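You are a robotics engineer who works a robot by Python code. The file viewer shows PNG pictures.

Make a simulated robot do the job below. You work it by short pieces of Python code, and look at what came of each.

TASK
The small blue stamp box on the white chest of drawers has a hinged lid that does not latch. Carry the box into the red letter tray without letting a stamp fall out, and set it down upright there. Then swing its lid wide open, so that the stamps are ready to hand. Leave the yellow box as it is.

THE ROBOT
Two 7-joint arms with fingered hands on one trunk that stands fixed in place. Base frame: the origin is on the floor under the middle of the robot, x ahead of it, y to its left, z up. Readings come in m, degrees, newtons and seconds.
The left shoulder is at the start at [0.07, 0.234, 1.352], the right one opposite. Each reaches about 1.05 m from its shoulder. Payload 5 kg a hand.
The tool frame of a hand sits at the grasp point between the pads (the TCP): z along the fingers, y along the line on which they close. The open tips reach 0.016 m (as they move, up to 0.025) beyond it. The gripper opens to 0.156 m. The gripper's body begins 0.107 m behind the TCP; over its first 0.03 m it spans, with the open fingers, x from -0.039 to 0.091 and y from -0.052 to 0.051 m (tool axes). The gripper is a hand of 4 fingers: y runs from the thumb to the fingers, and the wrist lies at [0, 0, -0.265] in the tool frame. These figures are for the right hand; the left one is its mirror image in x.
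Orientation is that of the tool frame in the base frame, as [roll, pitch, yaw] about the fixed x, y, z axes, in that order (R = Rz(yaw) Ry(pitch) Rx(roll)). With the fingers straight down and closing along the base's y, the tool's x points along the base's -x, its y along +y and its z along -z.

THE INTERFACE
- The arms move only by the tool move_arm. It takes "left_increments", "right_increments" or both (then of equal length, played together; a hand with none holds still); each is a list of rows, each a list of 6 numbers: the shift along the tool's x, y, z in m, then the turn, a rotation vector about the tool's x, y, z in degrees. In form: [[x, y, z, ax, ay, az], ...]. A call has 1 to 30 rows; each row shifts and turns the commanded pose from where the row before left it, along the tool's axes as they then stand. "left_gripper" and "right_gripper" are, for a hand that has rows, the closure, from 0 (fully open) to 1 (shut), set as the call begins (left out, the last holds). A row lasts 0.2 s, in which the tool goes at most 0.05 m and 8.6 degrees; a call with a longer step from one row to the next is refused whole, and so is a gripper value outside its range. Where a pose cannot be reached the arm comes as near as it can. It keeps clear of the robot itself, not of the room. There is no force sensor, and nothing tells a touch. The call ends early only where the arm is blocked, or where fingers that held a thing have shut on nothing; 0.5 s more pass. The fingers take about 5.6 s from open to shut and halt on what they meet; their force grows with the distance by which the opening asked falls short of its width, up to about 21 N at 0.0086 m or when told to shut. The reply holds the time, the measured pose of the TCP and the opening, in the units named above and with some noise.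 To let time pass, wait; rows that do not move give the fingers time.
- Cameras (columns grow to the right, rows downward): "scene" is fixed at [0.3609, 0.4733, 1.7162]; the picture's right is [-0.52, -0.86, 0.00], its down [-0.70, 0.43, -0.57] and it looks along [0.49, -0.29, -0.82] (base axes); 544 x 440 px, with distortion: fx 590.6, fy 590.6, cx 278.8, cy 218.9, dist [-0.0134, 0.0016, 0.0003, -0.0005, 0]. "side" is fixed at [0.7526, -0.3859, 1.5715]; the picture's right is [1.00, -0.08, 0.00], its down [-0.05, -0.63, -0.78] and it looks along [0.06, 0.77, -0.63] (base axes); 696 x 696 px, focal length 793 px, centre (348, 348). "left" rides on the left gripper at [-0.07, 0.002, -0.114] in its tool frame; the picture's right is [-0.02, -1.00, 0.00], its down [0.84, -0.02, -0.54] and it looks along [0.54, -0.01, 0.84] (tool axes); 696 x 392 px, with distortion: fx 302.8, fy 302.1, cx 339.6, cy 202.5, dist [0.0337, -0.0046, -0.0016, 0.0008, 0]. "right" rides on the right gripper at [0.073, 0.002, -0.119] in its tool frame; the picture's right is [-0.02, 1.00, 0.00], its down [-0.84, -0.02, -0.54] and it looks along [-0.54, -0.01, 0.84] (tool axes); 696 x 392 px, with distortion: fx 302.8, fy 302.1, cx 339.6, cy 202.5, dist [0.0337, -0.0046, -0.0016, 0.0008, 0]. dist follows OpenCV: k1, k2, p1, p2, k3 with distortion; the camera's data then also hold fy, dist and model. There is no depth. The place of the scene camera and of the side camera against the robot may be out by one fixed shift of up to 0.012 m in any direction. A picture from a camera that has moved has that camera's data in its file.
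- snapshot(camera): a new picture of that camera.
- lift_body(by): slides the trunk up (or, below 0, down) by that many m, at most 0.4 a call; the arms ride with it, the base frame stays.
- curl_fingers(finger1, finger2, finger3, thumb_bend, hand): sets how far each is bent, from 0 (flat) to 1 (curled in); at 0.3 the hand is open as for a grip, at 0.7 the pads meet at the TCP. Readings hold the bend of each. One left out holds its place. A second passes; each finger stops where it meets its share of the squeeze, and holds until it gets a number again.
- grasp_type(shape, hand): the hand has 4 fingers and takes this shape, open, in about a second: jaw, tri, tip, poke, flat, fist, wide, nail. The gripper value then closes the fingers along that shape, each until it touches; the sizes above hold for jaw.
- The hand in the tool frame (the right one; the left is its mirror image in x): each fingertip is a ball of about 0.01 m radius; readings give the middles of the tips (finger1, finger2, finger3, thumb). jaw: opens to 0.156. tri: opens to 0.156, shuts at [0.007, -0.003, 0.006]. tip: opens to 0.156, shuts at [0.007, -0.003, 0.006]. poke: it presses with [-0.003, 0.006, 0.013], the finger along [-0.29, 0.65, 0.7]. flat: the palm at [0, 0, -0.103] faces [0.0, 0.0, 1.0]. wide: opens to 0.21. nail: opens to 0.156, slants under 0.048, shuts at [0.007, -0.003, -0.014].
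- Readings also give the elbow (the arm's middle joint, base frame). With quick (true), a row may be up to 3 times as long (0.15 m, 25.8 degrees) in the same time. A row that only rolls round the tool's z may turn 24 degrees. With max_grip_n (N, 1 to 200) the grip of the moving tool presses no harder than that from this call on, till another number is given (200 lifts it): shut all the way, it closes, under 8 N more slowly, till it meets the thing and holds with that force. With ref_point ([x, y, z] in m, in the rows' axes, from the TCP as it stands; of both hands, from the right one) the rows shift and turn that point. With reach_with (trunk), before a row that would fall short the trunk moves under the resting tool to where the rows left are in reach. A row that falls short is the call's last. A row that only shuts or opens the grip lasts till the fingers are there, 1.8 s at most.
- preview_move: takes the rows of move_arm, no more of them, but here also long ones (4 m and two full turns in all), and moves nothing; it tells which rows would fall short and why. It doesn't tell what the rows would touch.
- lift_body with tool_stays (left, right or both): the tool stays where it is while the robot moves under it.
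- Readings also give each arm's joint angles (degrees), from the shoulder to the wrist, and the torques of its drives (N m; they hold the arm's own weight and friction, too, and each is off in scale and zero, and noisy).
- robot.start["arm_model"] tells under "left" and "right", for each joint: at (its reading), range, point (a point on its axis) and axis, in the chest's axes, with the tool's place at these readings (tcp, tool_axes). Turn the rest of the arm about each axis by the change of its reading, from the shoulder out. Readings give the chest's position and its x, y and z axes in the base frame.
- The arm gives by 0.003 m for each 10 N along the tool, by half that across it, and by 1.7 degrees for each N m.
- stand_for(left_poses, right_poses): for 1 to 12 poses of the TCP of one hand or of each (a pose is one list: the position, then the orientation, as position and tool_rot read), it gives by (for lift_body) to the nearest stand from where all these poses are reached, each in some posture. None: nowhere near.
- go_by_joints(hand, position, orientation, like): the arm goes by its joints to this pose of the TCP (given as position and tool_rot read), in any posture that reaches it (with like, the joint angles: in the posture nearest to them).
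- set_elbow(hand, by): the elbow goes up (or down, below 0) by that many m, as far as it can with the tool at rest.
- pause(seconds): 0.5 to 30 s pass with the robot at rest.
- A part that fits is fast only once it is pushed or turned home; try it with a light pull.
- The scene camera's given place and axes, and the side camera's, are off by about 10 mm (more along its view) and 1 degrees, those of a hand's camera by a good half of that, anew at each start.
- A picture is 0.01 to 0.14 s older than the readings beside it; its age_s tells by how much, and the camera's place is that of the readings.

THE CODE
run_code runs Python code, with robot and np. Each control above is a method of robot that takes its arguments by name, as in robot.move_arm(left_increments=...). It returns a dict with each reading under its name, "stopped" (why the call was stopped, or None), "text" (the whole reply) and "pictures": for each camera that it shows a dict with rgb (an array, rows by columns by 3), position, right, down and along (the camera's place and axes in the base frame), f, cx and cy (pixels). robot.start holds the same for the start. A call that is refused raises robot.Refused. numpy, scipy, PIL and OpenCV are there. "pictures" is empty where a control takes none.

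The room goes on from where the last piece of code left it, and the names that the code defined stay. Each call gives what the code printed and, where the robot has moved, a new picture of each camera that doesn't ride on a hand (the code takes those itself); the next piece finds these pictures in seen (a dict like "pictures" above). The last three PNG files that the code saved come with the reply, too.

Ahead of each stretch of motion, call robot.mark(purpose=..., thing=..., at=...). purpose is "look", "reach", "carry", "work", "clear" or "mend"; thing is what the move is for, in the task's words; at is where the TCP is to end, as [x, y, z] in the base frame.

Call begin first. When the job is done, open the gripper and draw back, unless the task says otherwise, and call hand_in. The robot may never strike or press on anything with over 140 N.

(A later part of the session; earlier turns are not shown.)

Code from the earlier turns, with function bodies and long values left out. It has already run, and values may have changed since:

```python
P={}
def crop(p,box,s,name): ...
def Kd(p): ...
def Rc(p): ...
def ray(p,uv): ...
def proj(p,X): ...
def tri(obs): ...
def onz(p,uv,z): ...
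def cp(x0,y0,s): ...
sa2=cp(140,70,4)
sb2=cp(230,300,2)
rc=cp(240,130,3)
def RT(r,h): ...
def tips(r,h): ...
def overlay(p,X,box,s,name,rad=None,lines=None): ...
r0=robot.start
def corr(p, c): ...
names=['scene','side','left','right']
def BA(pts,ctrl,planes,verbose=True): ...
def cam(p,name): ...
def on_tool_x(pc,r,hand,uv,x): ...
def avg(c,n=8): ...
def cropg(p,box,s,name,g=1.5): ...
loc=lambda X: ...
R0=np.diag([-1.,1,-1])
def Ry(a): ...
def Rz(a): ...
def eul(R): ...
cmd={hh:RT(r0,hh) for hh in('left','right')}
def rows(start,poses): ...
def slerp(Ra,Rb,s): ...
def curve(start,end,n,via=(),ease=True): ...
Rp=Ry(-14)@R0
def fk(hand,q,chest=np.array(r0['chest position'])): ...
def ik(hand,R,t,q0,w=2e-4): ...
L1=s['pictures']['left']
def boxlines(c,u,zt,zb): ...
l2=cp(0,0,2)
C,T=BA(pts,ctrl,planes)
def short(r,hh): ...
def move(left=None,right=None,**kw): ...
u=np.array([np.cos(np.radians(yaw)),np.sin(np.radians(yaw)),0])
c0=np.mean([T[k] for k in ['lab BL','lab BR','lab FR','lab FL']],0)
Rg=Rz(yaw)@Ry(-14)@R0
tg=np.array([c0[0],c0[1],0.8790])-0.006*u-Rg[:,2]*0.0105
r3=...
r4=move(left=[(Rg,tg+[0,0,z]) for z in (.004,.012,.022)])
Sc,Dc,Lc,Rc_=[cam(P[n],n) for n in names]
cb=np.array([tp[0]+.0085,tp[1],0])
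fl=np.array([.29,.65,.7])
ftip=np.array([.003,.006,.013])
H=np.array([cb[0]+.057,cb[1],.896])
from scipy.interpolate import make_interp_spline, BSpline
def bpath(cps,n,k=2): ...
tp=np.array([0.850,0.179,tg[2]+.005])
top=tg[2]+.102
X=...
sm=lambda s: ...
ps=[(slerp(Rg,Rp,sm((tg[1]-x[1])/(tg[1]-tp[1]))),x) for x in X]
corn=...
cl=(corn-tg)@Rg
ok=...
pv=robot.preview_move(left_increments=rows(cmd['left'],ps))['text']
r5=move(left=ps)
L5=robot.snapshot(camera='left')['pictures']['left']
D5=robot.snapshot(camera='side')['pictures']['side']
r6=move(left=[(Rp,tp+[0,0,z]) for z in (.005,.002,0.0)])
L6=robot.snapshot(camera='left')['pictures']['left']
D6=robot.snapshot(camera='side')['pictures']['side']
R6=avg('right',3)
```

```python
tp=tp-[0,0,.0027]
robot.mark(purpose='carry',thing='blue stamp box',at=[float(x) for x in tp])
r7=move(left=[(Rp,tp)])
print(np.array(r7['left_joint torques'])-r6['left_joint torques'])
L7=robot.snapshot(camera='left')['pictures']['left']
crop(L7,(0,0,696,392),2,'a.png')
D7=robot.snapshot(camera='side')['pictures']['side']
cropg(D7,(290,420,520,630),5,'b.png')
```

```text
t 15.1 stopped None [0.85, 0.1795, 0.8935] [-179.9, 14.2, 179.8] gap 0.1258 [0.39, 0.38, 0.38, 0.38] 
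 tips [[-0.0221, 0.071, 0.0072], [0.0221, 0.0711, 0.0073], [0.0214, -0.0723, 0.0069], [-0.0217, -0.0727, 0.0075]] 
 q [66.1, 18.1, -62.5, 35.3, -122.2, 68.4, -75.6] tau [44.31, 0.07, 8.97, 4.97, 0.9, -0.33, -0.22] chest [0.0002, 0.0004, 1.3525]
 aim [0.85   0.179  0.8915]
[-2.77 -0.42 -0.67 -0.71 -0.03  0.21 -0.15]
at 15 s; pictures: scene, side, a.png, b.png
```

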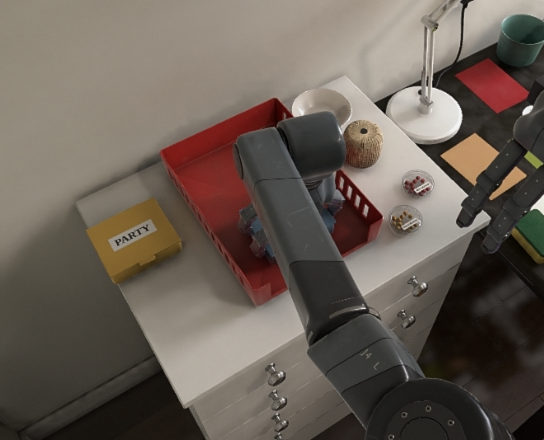

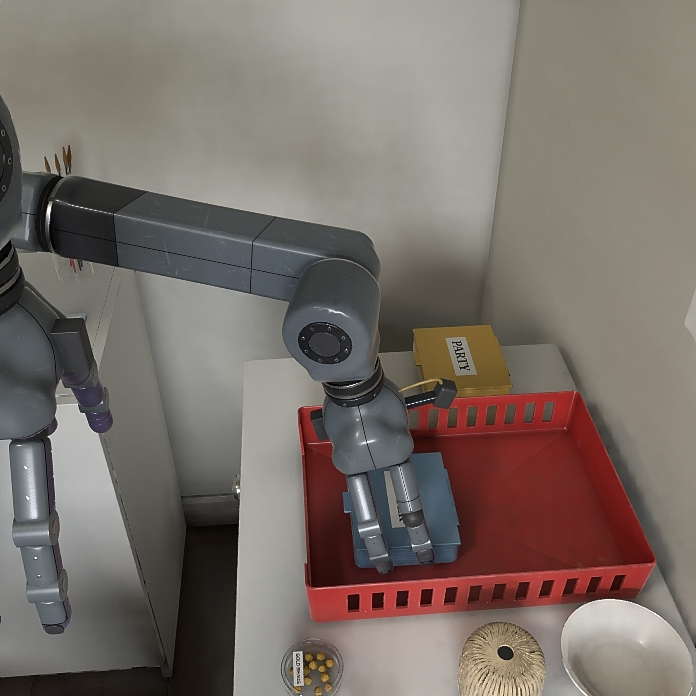

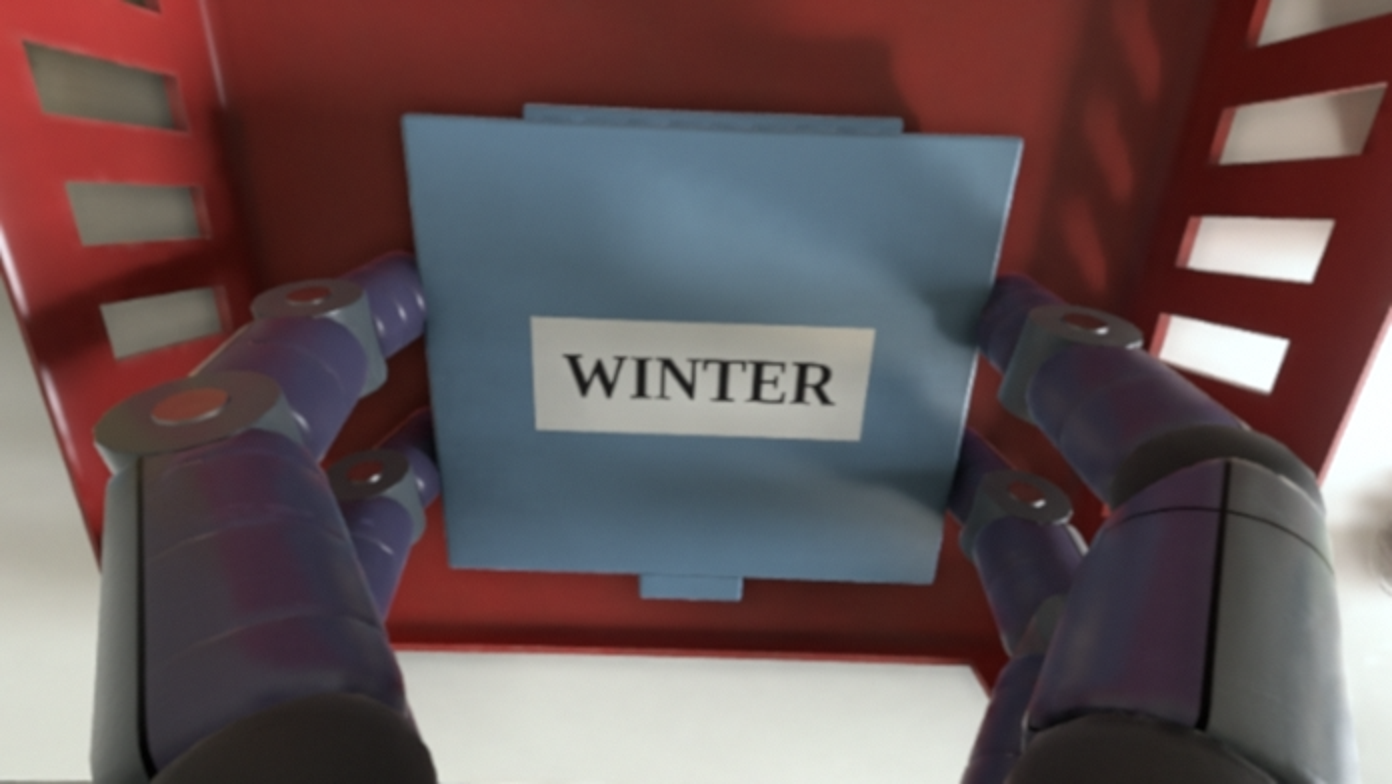

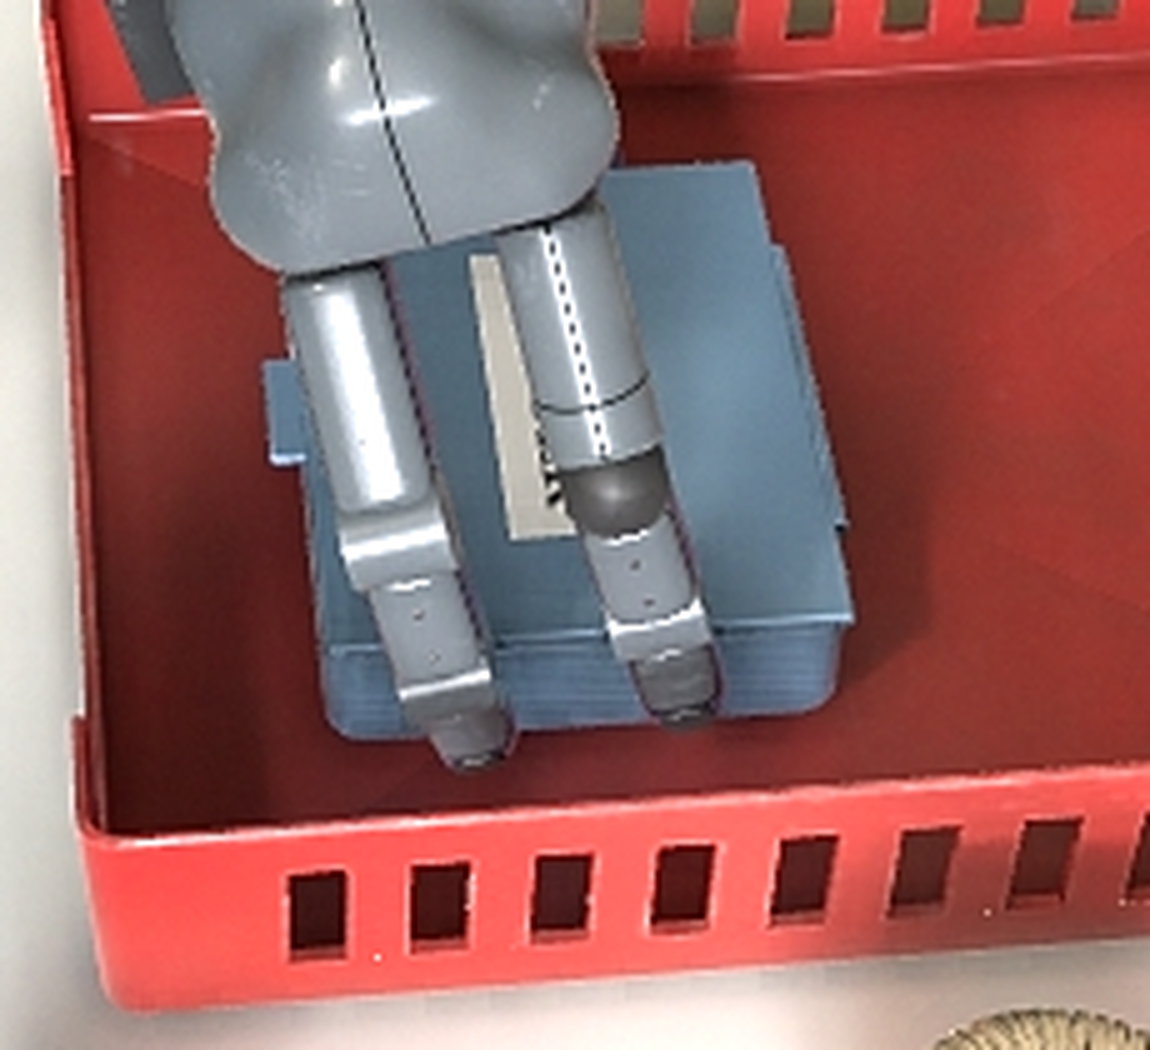

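```python
Rk=Ry(-29)@Rz(-80)@R0
w1=np.array([.765,.177,.950])
X=bpath([tp,tp+[-.004,0,.035],tp+[-.015,0,.075],[.795,.178,.972],w1],15)
ps=[(slerp(Rp,Rk,np.interp(i+1,[0,3,4,14,15],[0,0,.04,.95,1])),x) for i,x in enumerate(X)]
ft=np.array(r0['left_fingertips'])
def dbox(p,lo,hi): return np.linalg.norm(np.maximum(0,np.maximum(np.array(lo)-p,p-np.array(hi))))
obs={'box':([.795,.114,.86],[.918,.244,.899]),'wl':([.75,.299,.86],[1.09,.304,.926]),'wr':([.75,.052,.86],[1.09,.057,.926]),'pl':([.75,.274,.86],[.755,.304,.926]),'pr':([.75,.052,.86],[.755,.082,.926]),'lip':([.75,.05,.86],[.756,.3,.877]),'top':([.67,-.14,.8],[1.12,.48,.863])}
for R,t in ps:
    print(t,min((round(dbox(p,*b)-.011,4),n) for p in ft@R.T+t for n,b in obs.items()))
pv=robot.preview_move(left_increments=rows(cmd['left'],ps))['text'];print(pv)
assert 'every row' in pv
assert min(dbox(p,*b)-.011 for R,t in ps[2:] for p in ft@R.T+t for b in obs.values())>.006
robot.mark(purpose='clear',thing='blue stamp box',at=[float(x) for x in tp])
r8=move(left=[(Rp,tp)],left_gripper=0.0)
assert r8['left_finger_gap']>.145
robot.mark(purpose='reach',thing='lid of the blue stamp box',at=[.788,.177,.888])
r8=move(left=ps)
if r8['stopped'] is None:
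    r9=robot.grasp_type(shape='poke',hand='left');short(r9,'left');print(tips(r9,'left'))
L9=avg('left',2);D9=avg('side',2);R9=avg('right',2)
crop(L9,(0,0,696,392),2,'a.png')
cropg(D9,(180,360,500,630),4,'b.png')
cropg(R9,(370,130,570,320),5,'c.png',1.2)
```

```text
[0.8496 0.179  0.8953] (np.float64(0.0095), 'top')
[0.8488 0.179  0.9017] (np.float64(0.012), 'box')
[0.8476 0.179  0.9102] (np.float64(0.012), 'box')
[0.846  0.179  0.9204] (np.float64(0.0123), 'box')
[0.8439 0.179  0.9319] (np.float64(0.0125), 'box')
[0.8411 0.179  0.9443] (np.float64(0.0154), 'box')
[0.8361 0.179  0.9565] (np.float64(0.0227), 'box')
[0.8264 0.1788 0.9657] (np.float64(0.027), 'pr')
[0.8138 0.1785 0.9694] (np.float64(0.0246), 'pr')
[0.8012 0.1781 0.9685] (np.float64(0.0135), 'pr')
[0.7901 0.1778 0.9648] (np.float64(0.0174), 'pr')
[0.7808 0.1775 0.9603] (np.float64(0.0316), 'pr')
[0.7734 0.1773 0.9558] (np.float64(0.0358), 'top')
[0.7681 0.1771 0.9523] (np.float64(0.0304), 'top')
[0.765 0.177 0.95 ] (np.float64(0.0275), 'top')
every row is in reach
left fingertips at the last pose, as now bent (base frame): [[0.833, 0.168, 0.98], [0.826, 0.211, 0.976], [0.703, 0.186, 0.908], [0.709, 0.143, 0.911]]
t 16.5 stopped None [0.8508, 0.1786, 0.8916] [180.0, 14.2, 179.8] gap 0.1552 [0.3, 0.3, 0.3, 0.3] 
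 tips [[-0.0219, 0.0874, 0.0072], [0.0215, 0.0877, 0.0076], [0.0214, -0.0873, 0.0066], [-0.022, -0.0858, 0.0063]] 
 q [66.1, 18.0, -62.5, 35.0, -122.2, 68.3, -75.7] tau [45.99, 1.46, 9.17, 5.45, 0.89, -0.28, -0.14] chest [0.0003, 0.0004, 1.3525]
 aim [0.85   0.179  0.8915]
t 19.9 stopped None [0.7651, 0.1773, 0.951] [151.4, 4.7, 98.6] gap 0.1553 [0.3, 0.3, 0.3, 0.3] 
 tips [[-0.0219, 0.0874, 0.0072], [0.0215, 0.0877, 0.0076], [0.0214, -0.0873, 0.0066], [-0.022, -0.0858, 0.0063]] 
 q [64.7, 44.0, -73.7, 82.9, -126.5, 63.6, -128.2] tau [37.03, 2.29, 15.15, 3.68, 0.51, -0.43, -0.2] chest [-0.0008, 0.0004, 1.352]
 aim [0.765 0.177 0.95 ]
t 21.5 stopped None [0.765, 0.1775, 0.9511] [151.6, 4.9, 98.8] gap 0.0 [0.79, 0.8, 0.81, 0.3] 
 tips [[-0.0223, 0.0147, -0.0357], [0.0214, 0.0122, -0.036], [0.0227, -0.0101, -0.037], [-0.0007, -0.0013, 0.005]] 
 q [64.7, 44.0, -73.7, 82.9, -126.4, 63.6, -128.0] tau [37.22, 2.37, 14.86, 3.28, 0.45, -0.6, -0.17] chest [-0.0009, 0.0006, 1.352]
[[0.7639 0.1582 0.9913]
 [0.7549 0.2008 0.9866]
 [0.735  0.1981 0.9768]
 [0.7664 0.1766 0.9462]]
at 22 s; pictures: scene, side, a.png, b.png, c.png
```

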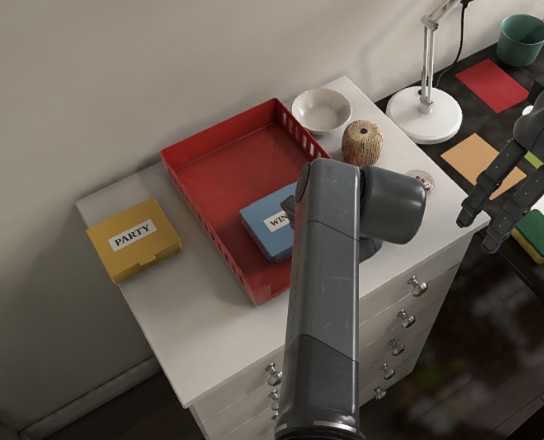

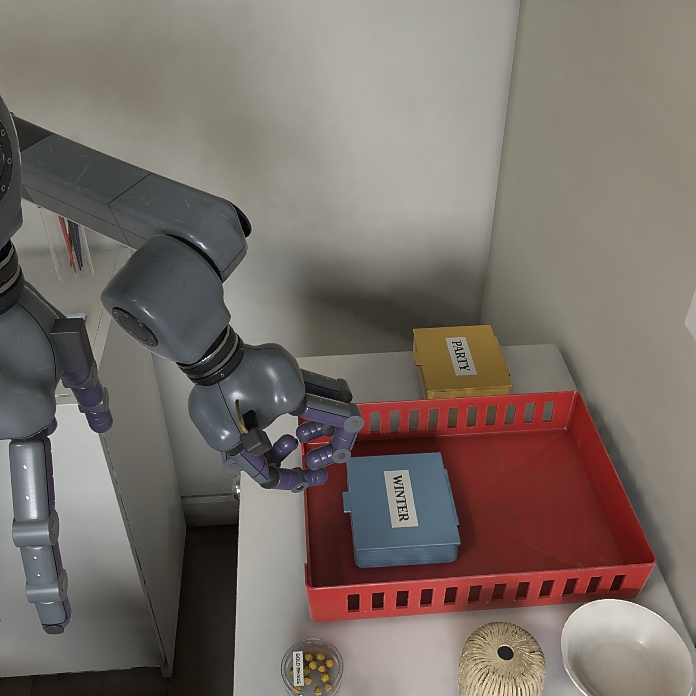

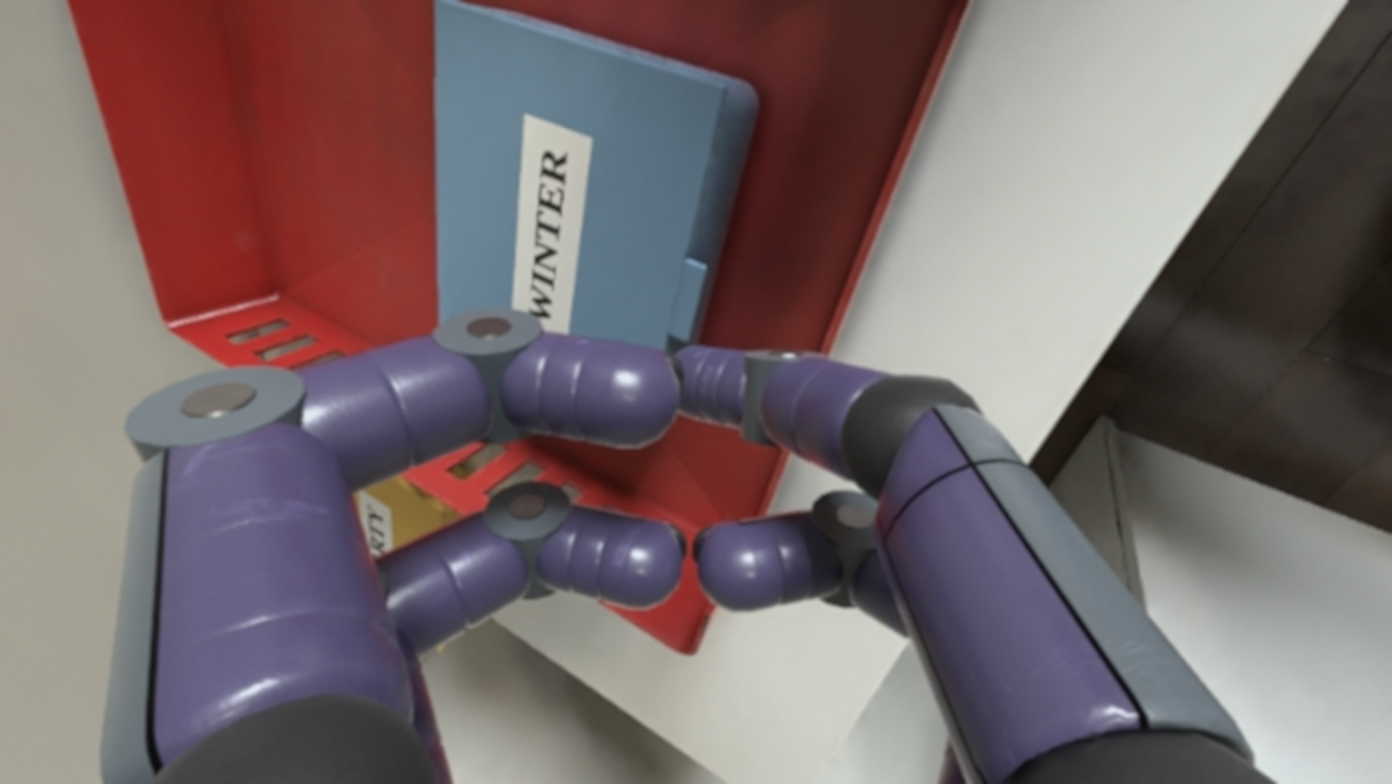

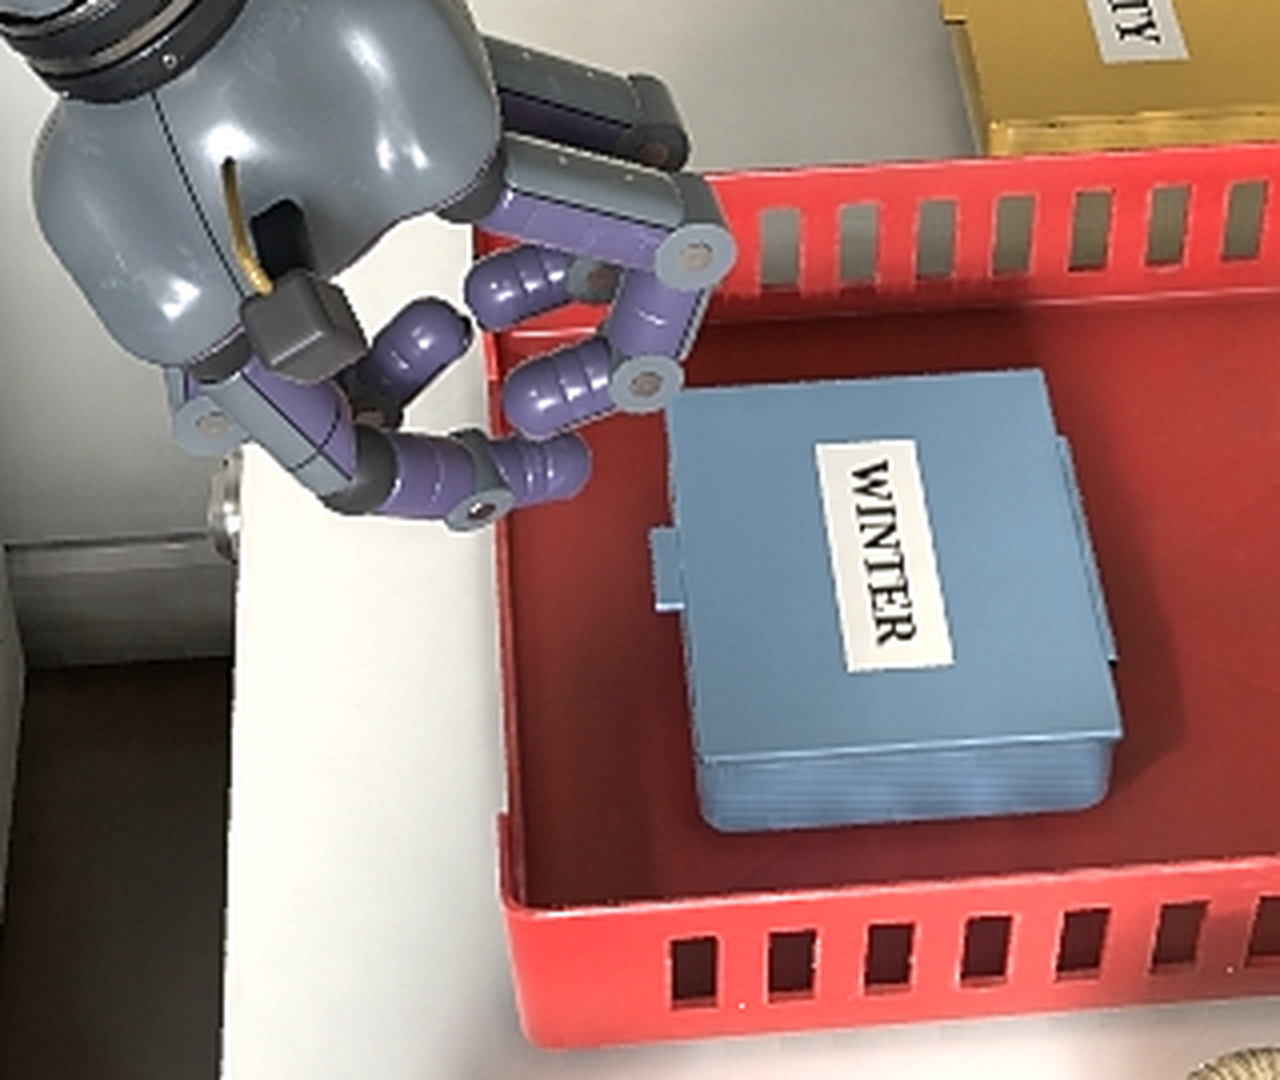

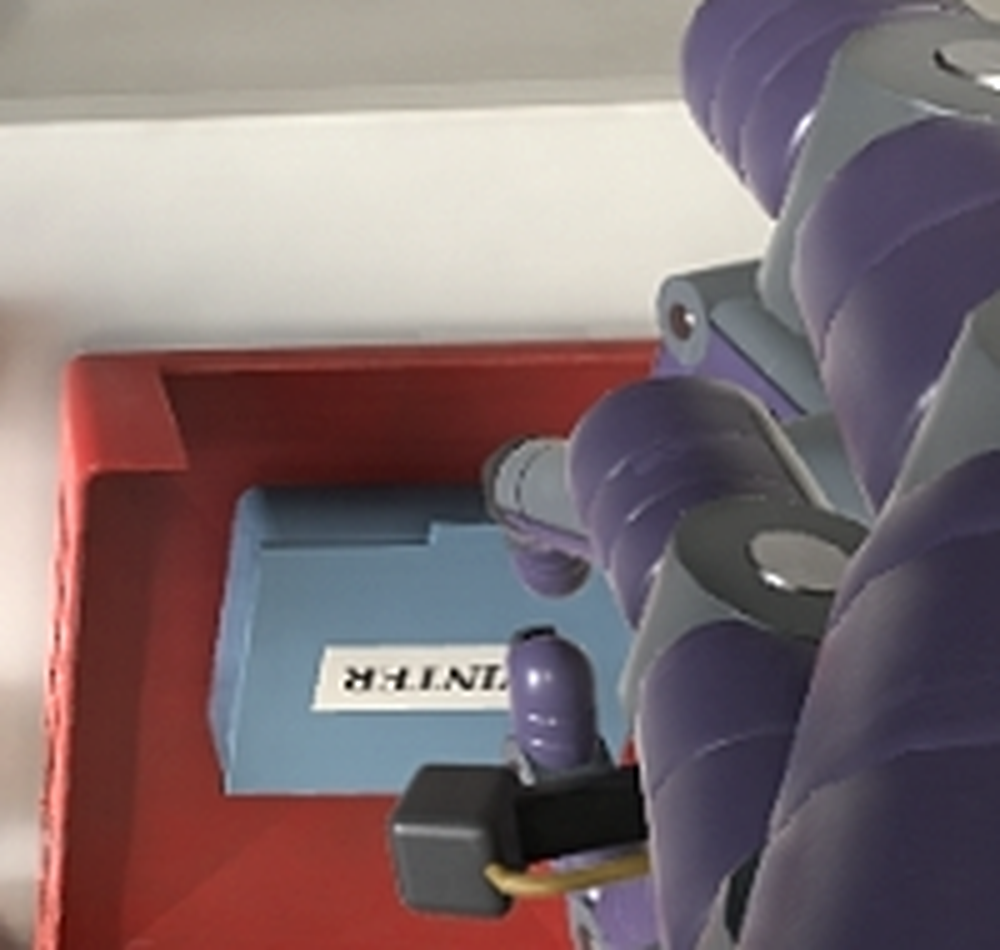

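```python
d4=cp(180,360,4);r5c=cp(370,130,5)
Lc9,Dc9,Rc9=cam(L9,'left'),cam(D9,'side'),cam(R9,'right')
M={'lab FR':[(Lc9,l2(594,138)),(Dc9,d4(849,672)),(Rc9,r5c(326,647))],
'lab BR':[(Lc9,l2(525,113)),(Dc9,d4(955,665)),(Rc9,r5c(312,711))],
'lid FR':[(Lc9,l2(726,82)),(Dc9,d4(699,758)),(Rc9,r5c(260,549))],
'tab R':[(Lc9,l2(707,263)),(Dc9,d4(657,607)),(Rc9,r5c(434,524))],
'lid BR':[(Dc9,d4(1123,732)),(Rc9,r5c(224,793))],
'f1 DIP cap':[(Lc9,l2(487,326)),(Dc9,d4(647,382))],
'f1 PIP cap':[(Lc9,l2(218,400)),(Dc9,d4(696,257))],
'th DIP cap':[(Lc9,l2(785,355)),(Dc9,d4(479,510))],
'th PIP':[(Lc9,l2(910,437)),(Dc9,d4(365,468))]}
for k,o in M.items(): print(k,*tri(o))
for k,uv in {'FL':(665,392),'BL':(1043,370),'FR':(699,758),'BR':(1123,732),'tabL':(650,529),'tabR':(657,607),'tabroot':(685,605),'hingeR':(1112,657),'hingeL':(1062,437)}.items(): print(k,onz(Dc9,d4(*uv),.8982))
# from the grip
Ra,ta=RT(r3,'left');Rb,tb=RT(r7,'left')
for k in ['lid FL','lid FR','tab L','tab R','lid BL','lid BR']: print('grip',k,Rb@Ra.T@(T[k]-ta)+tb)
overlay(Dc9,tips(r9,'left'),(240,400,400,540),7,'a.png',.01)
```

```text
lab FR [0.8431 0.1366 0.898 ] [0.0024 0.0008 0.0019]
lab BR [0.8716 0.1361 0.8982] [0.0024 0.0007 0.0017]
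lid FR [0.8004 0.1107 0.9003] [0.0023 0.0012 0.0014]
tab R [0.7936 0.1617 0.8987] [0.0023 0.0011 0.0015]
lid BR [0.9129 0.1119 0.8981] [0.0004 0.0004]
f1 DIP cap [0.792  0.1515 0.9967] [0.0012 0.0012]
f1 PIP cap [0.805  0.1561 1.0353] [0.0006 0.0006]
th DIP cap [0.7477 0.1546 0.9505] [0.001 0.001]
th PIP [0.7189 0.1437 0.982 ] [0.0022 0.0022]
FL [0.803  0.2414 0.8982]
BL [0.9139 0.2407 0.8982]
FR [0.8018 0.1123 0.8982]
BR [0.9127 0.1113 0.8982]
tabL [0.7948 0.1902 0.8982]
tabR [0.7947 0.1627 0.8982]
tabroot [0.8023 0.1627 0.8982]
hingeR [0.9144 0.1356 0.8982]
hingeL [0.9148 0.2144 0.8982]
grip lid FL [0.8049 0.2447 0.8985]
grip lid FR [0.8039 0.115  0.8985]
grip tab L [0.7965 0.1935 0.8982]
grip tab R [0.7965 0.166  0.8983]
grip lid BL [0.9147 0.2431 0.8991]
grip lid BR [0.9134 0.1137 0.8991]
at 22 s; pictures: a.png
```

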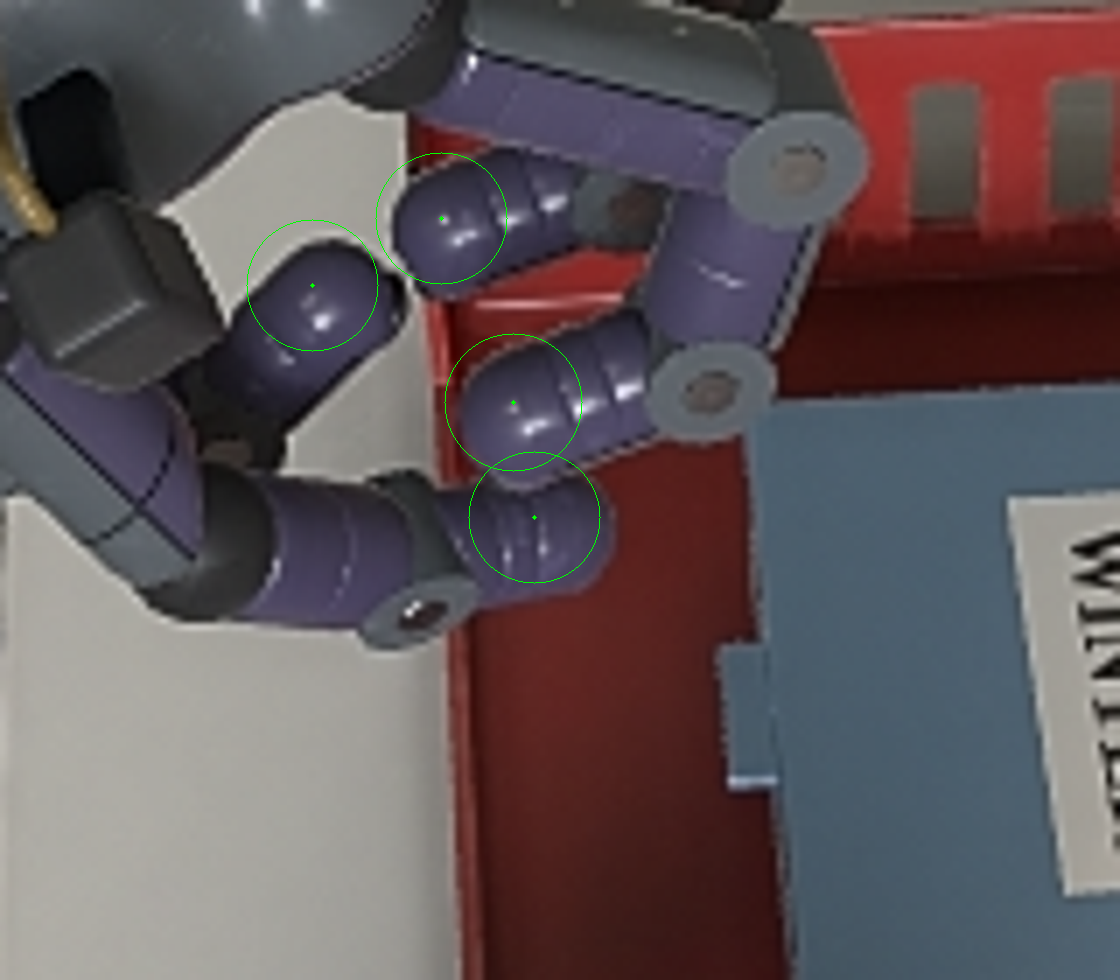

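```python
bt=np.array([0,-.0005,.006])
ball=lambda:cmd['left'][0]@bt+cmd['left'][1]
yb=.178
X=bpath([ball(),[.776,yb,.905],[.778,yb,.883],[.788,yb,.8815]],8)
ps=[(Rk,x-Rk@bt) for x in X]
print(X,np.linalg.norm(X[:,[0,2]]-[.793,.8955],axis=1))
robot.mark(purpose='reach',thing='lid of the blue stamp box',at=[float(x) for x in ps[-1][1]])
r10=move(left=ps);print(tips(r10,'left')[3])
L10=avg('left',2);D10=avg('side',3);R10=avg('right',3)
cropg(L10,(200,60,480,280),4,'a.png',1.3)
cropg(D10,(270,430,400,580),7,'b.png')
cropg(R10,(390,180,520,290),8,'c.png',1.4)
```

```text
[[0.7684 0.177  0.9402]
 [0.7701 0.1772 0.9323]
 [0.7722 0.1775 0.9219]
 [0.7744 0.1778 0.9104]
 [0.7764 0.178  0.8988]
 [0.7783 0.178  0.8885]
 [0.7838 0.178  0.8827]
 [0.788  0.178  0.8815]] [0.051  0.0433 0.0336 0.0238 0.0169 0.0163 0.0157 0.0149]
t 23.6 stopped None [0.785, 0.1785, 0.8866] [151.6, 4.9, 98.8] gap 0.0 [0.8, 0.8, 0.81, 0.3] 
 tips [[-0.0213, 0.0144, -0.0396], [0.0219, 0.0125, -0.0386], [0.0219, -0.0132, -0.0389], [0.0005, -0.0003, 0.0057]] 
 q [61.7, 39.2, -75.2, 73.4, -128.0, 57.1, -130.2] tau [38.2, 3.68, 13.97, 4.03, 0.41, -0.68, -0.07] chest [-0.0008, 0.0005, 1.352]
 aim [0.7855 0.1781 0.887 ]
[0.7874 0.1789 0.8814]
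at 24 s; pictures: scene, side, a.png, b.png, c.png
```

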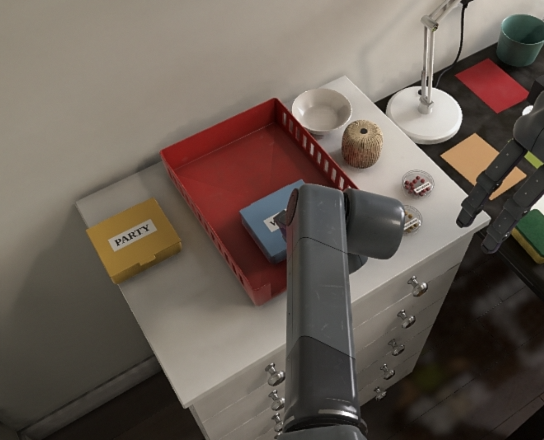

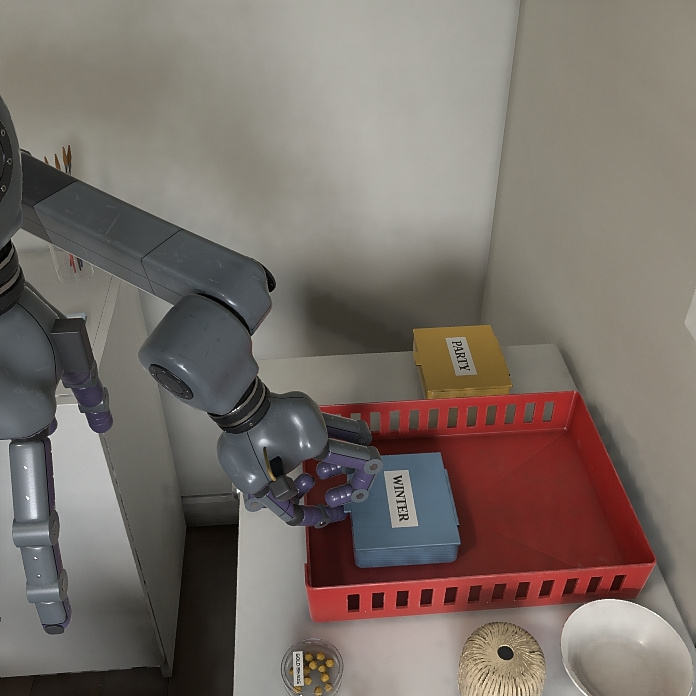

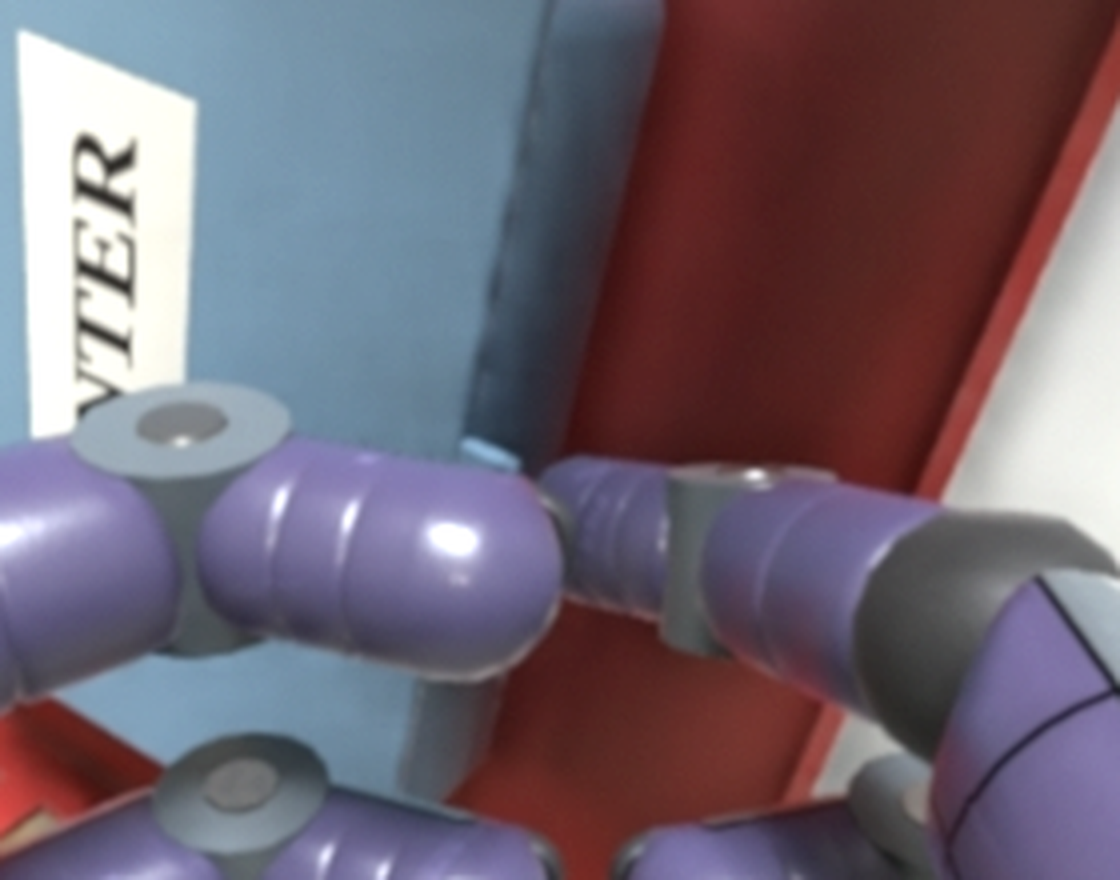

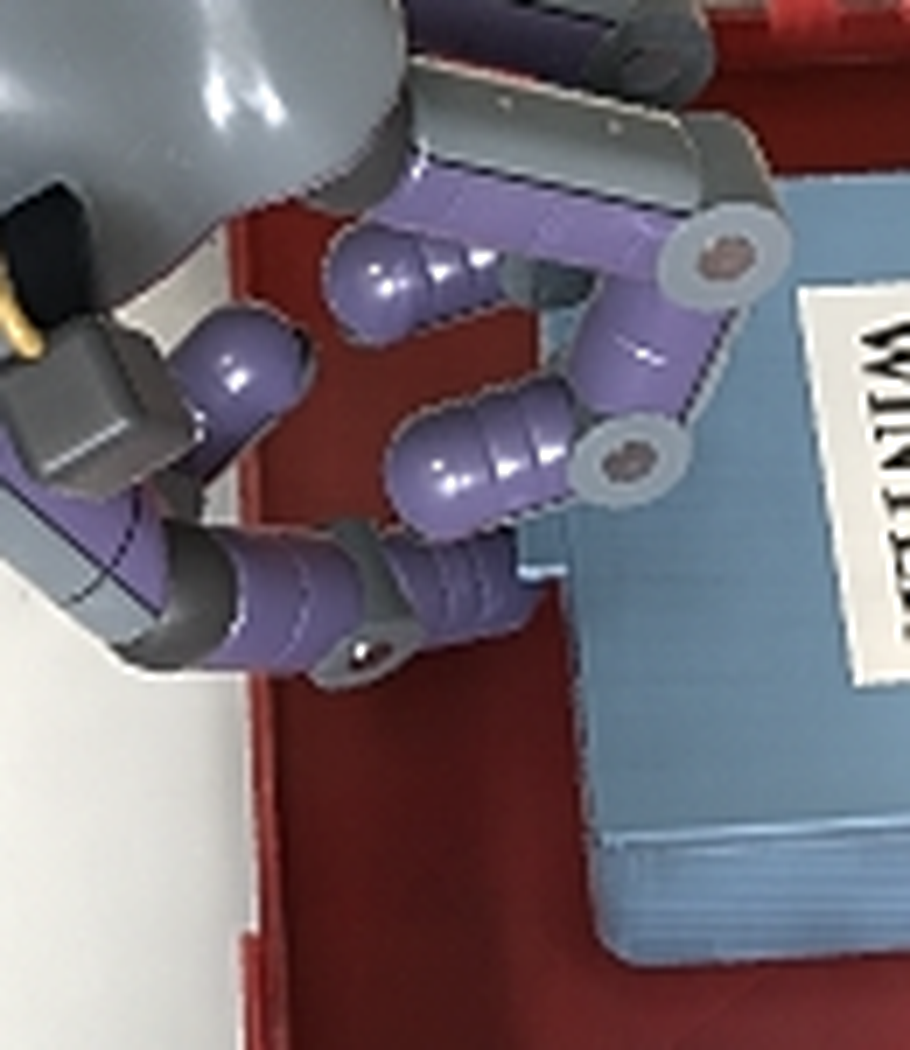

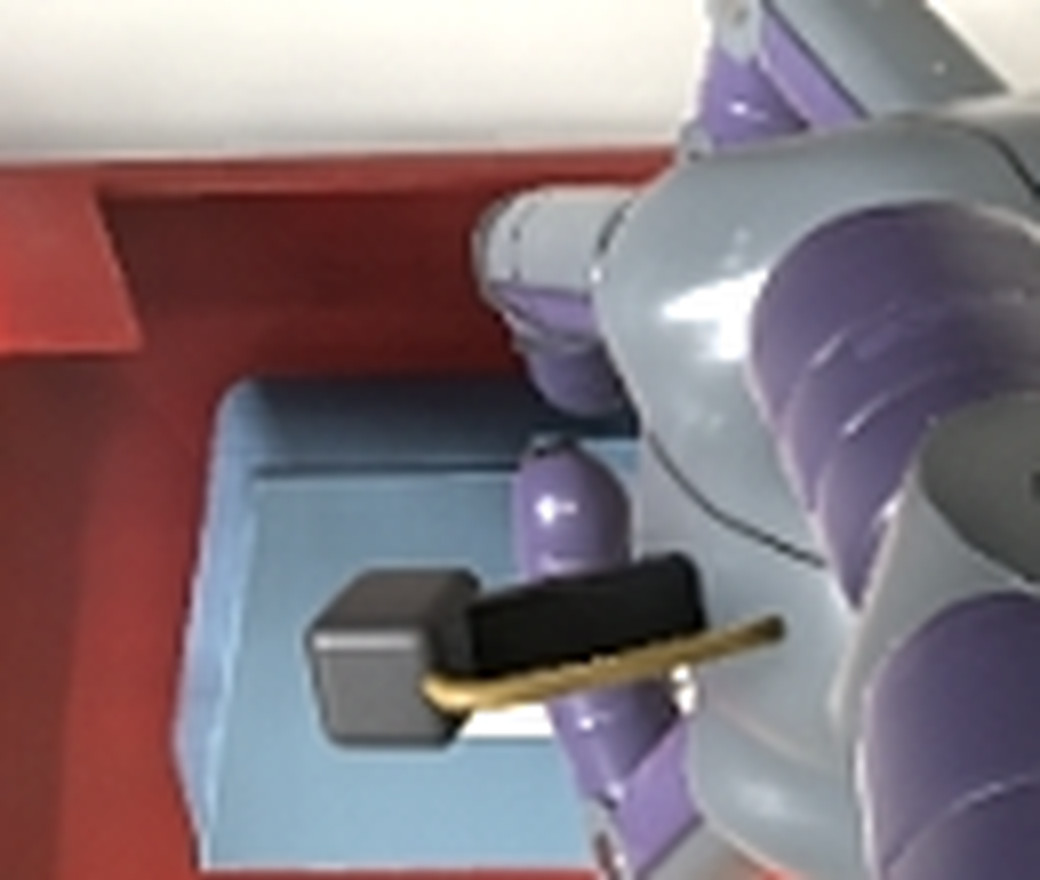

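```python
H=np.array([.9145,yb,.897])
arc=lambda a,r=.110:H+r*np.array([-np.cos(np.radians(a)),0,np.sin(np.radians(a))])
X=[np.array(x) for x in [[.7913,yb,.8825],[.7917,yb,.886],[.7917,yb,.891],[.792,yb,.897],[.7945,yb,.904],[.799,yb,.911]]]+[arc(11.5,.113),arc(17,.111),arc(23,.110),arc(29),arc(35),arc(40)]
ps=[(Rk,x-Rk@bt) for x in X]
robot.mark(purpose='work',thing='lid of the blue stamp box',at=[float(x) for x in ps[-1][1]])
r11=move(left=ps);print(tips(r11,'left')[3])
def look():
    global Ln,Dn,Rn,Sn
    Ln=avg('left',1);Dn=avg('side',2);Rn=avg('right',2)
    cropg(Ln,(0,0,696,392),2,'a.png',1.1)
    cropg(Dn,(290,370,590,630),4,'b.png')
    cropg(Rn,(370,180,550,370),5,'c.png',1.4)
look()
```

```text
t 26.5 stopped None [0.8286, 0.1784, 0.9739] [151.7, 4.9, 98.8] gap 0.0 [0.8, 0.8, 0.81, 0.3] 
 tips [[-0.0213, 0.0144, -0.0396], [0.0219, 0.0125, -0.0386], [0.0219, -0.0132, -0.0389], [0.0005, -0.0003, 0.0057]] 
 q [67.5, 36.6, -71.1, 69.2, -124.0, 63.7, -136.2] tau [41.67, 2.11, 14.31, 4.06, 0.53, -0.74, -0.06] chest [-0.0006, -0.0001, 1.3516]
 aim [0.8278 0.1781 0.9732]
[0.831  0.1788 0.9687]
at 27 s; pictures: scene, side, a.png, b.png, c.png
```

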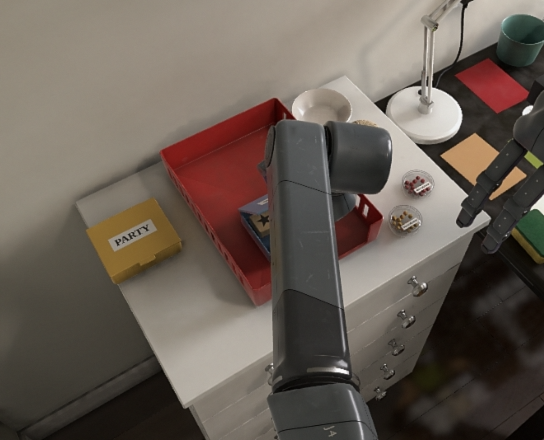

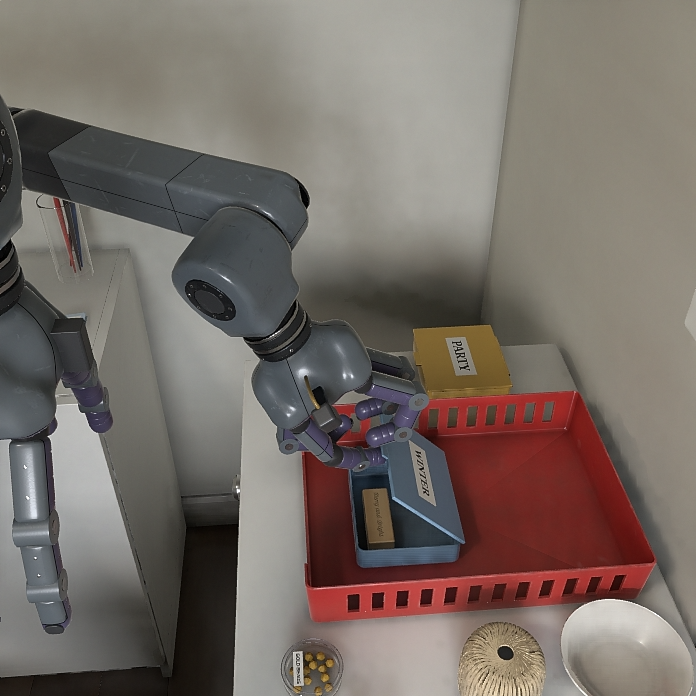

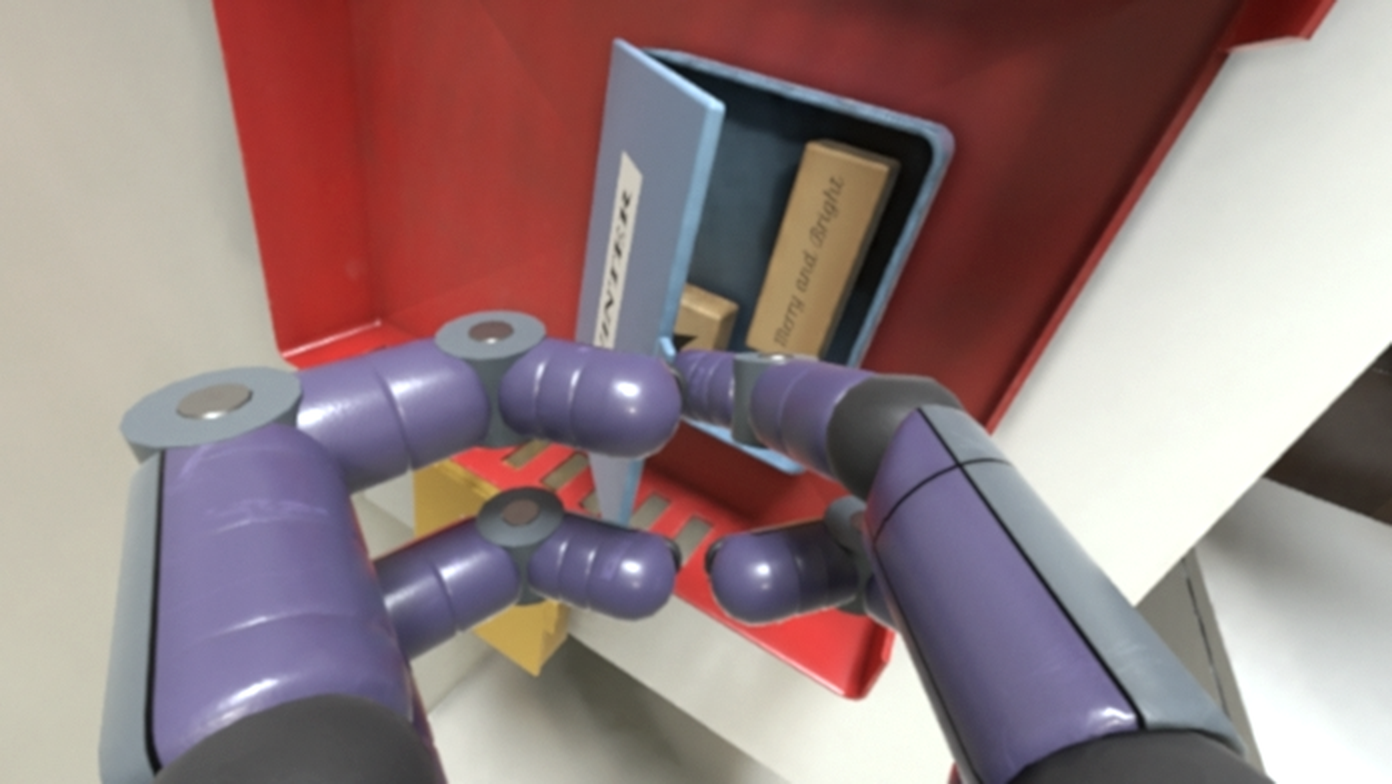

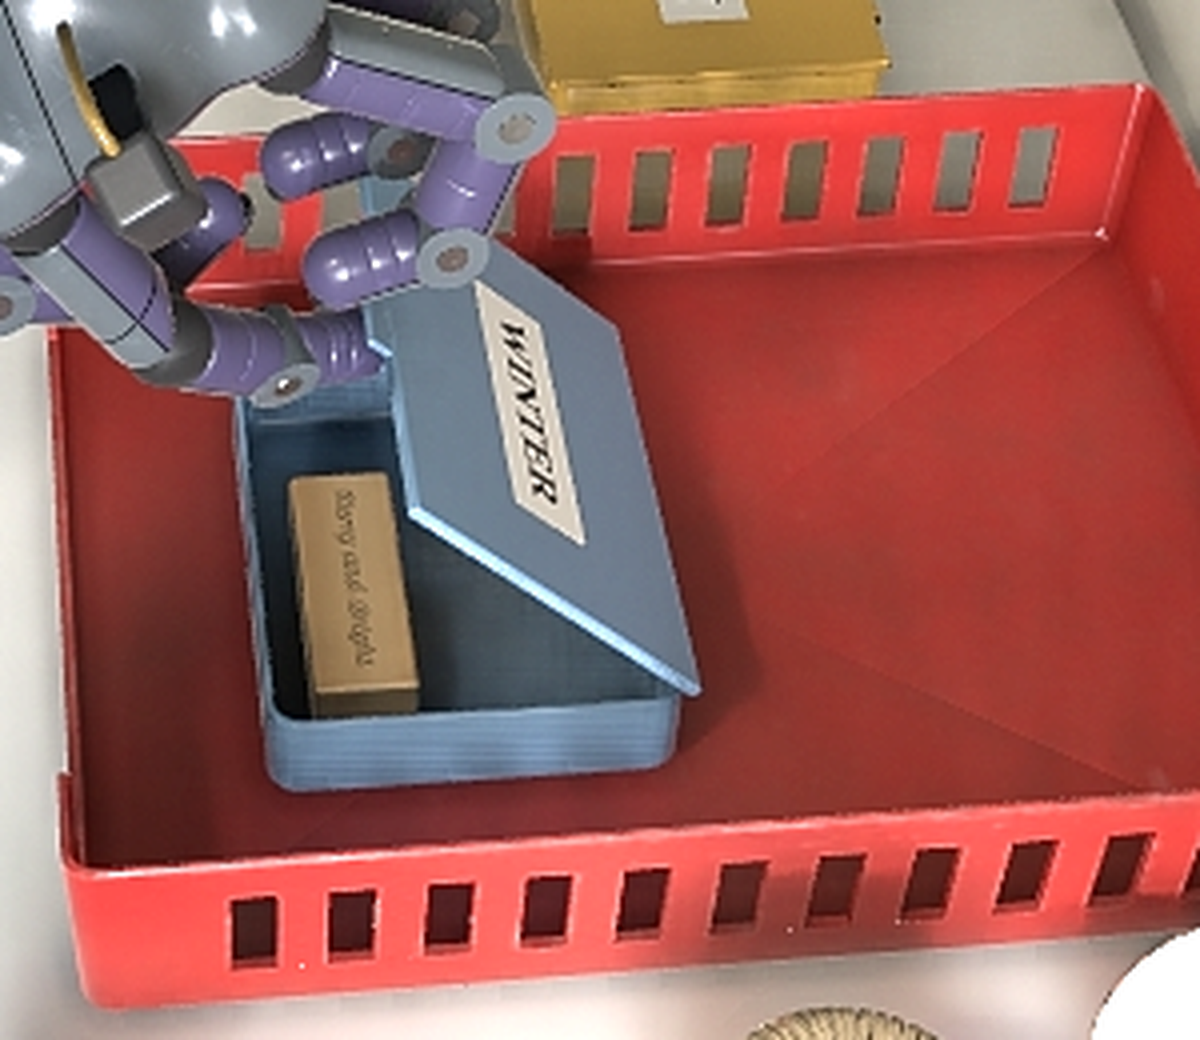

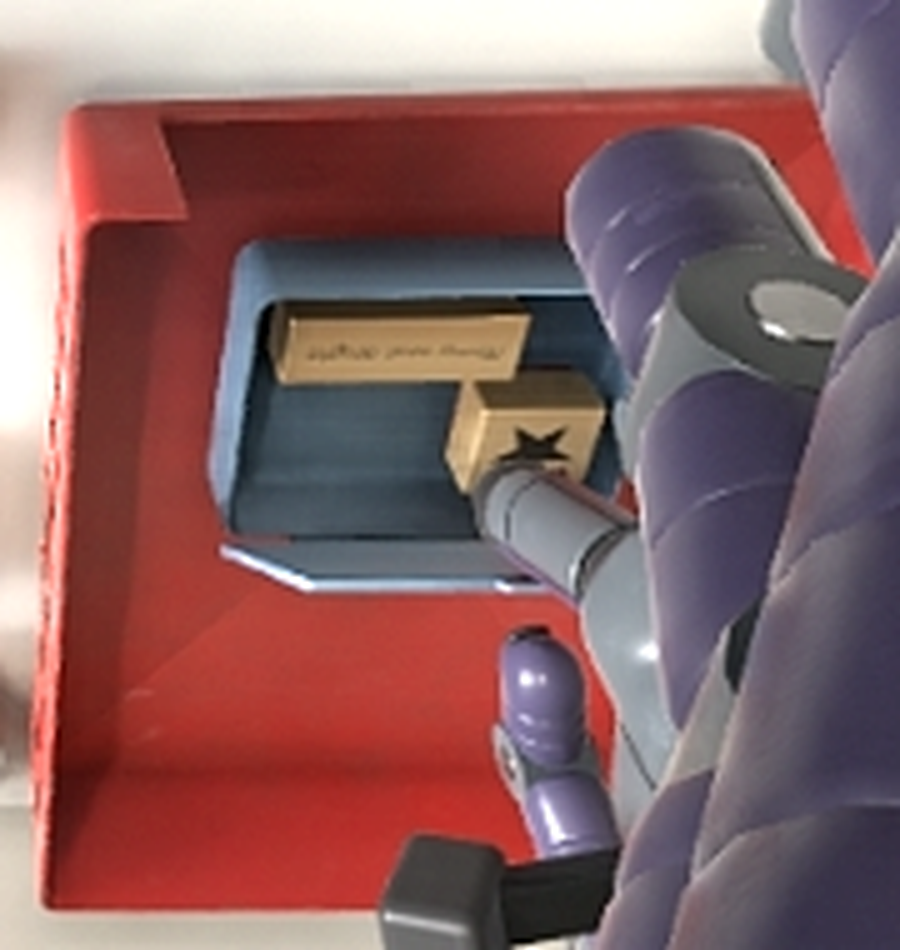

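```python
Rat=lambda a:Ry(-np.interp(a,[40,90,140],[29,36,50]))@Rz(-80)@R0
ps=[(Rat(a),arc(a)-Rat(a)@bt) for a in (45,52,59,66,73,79,85,90,94)]
pv=robot.preview_move(left_increments=rows(cmd['left'],ps))['text'];assert 'every row' in pv,pv
robot.mark(purpose='work',thing='lid of the blue stamp box',at=[float(x) for x in ps[-1][1]])
r12=move(left=ps);print(tips(r12,'left')[3])
look()
```

```text
t 28.7 stopped None [0.9183, 0.1786, 1.0119] [143.3, 6.0, 97.9] gap 0.0 [0.8, 0.8, 0.81, 0.3] 
 tips [[-0.0217, 0.0135, -0.0399], [0.0219, 0.0125, -0.0386], [0.0219, -0.0132, -0.0389], [0.0005, -0.0003, 0.0057]] 
 q [71.6, 27.8, -69.6, 52.8, -125.9, 55.2, -142.7] tau [45.28, 1.8, 12.18, 4.53, 0.52, -1.02, -0.09] chest [-0.0005, -0.0003, 1.3516]
 aim [0.9189 0.1781 1.0118]
[0.9214 0.179  1.0071]
at 29 s; pictures: scene, side, a.png, b.png, c.png
```

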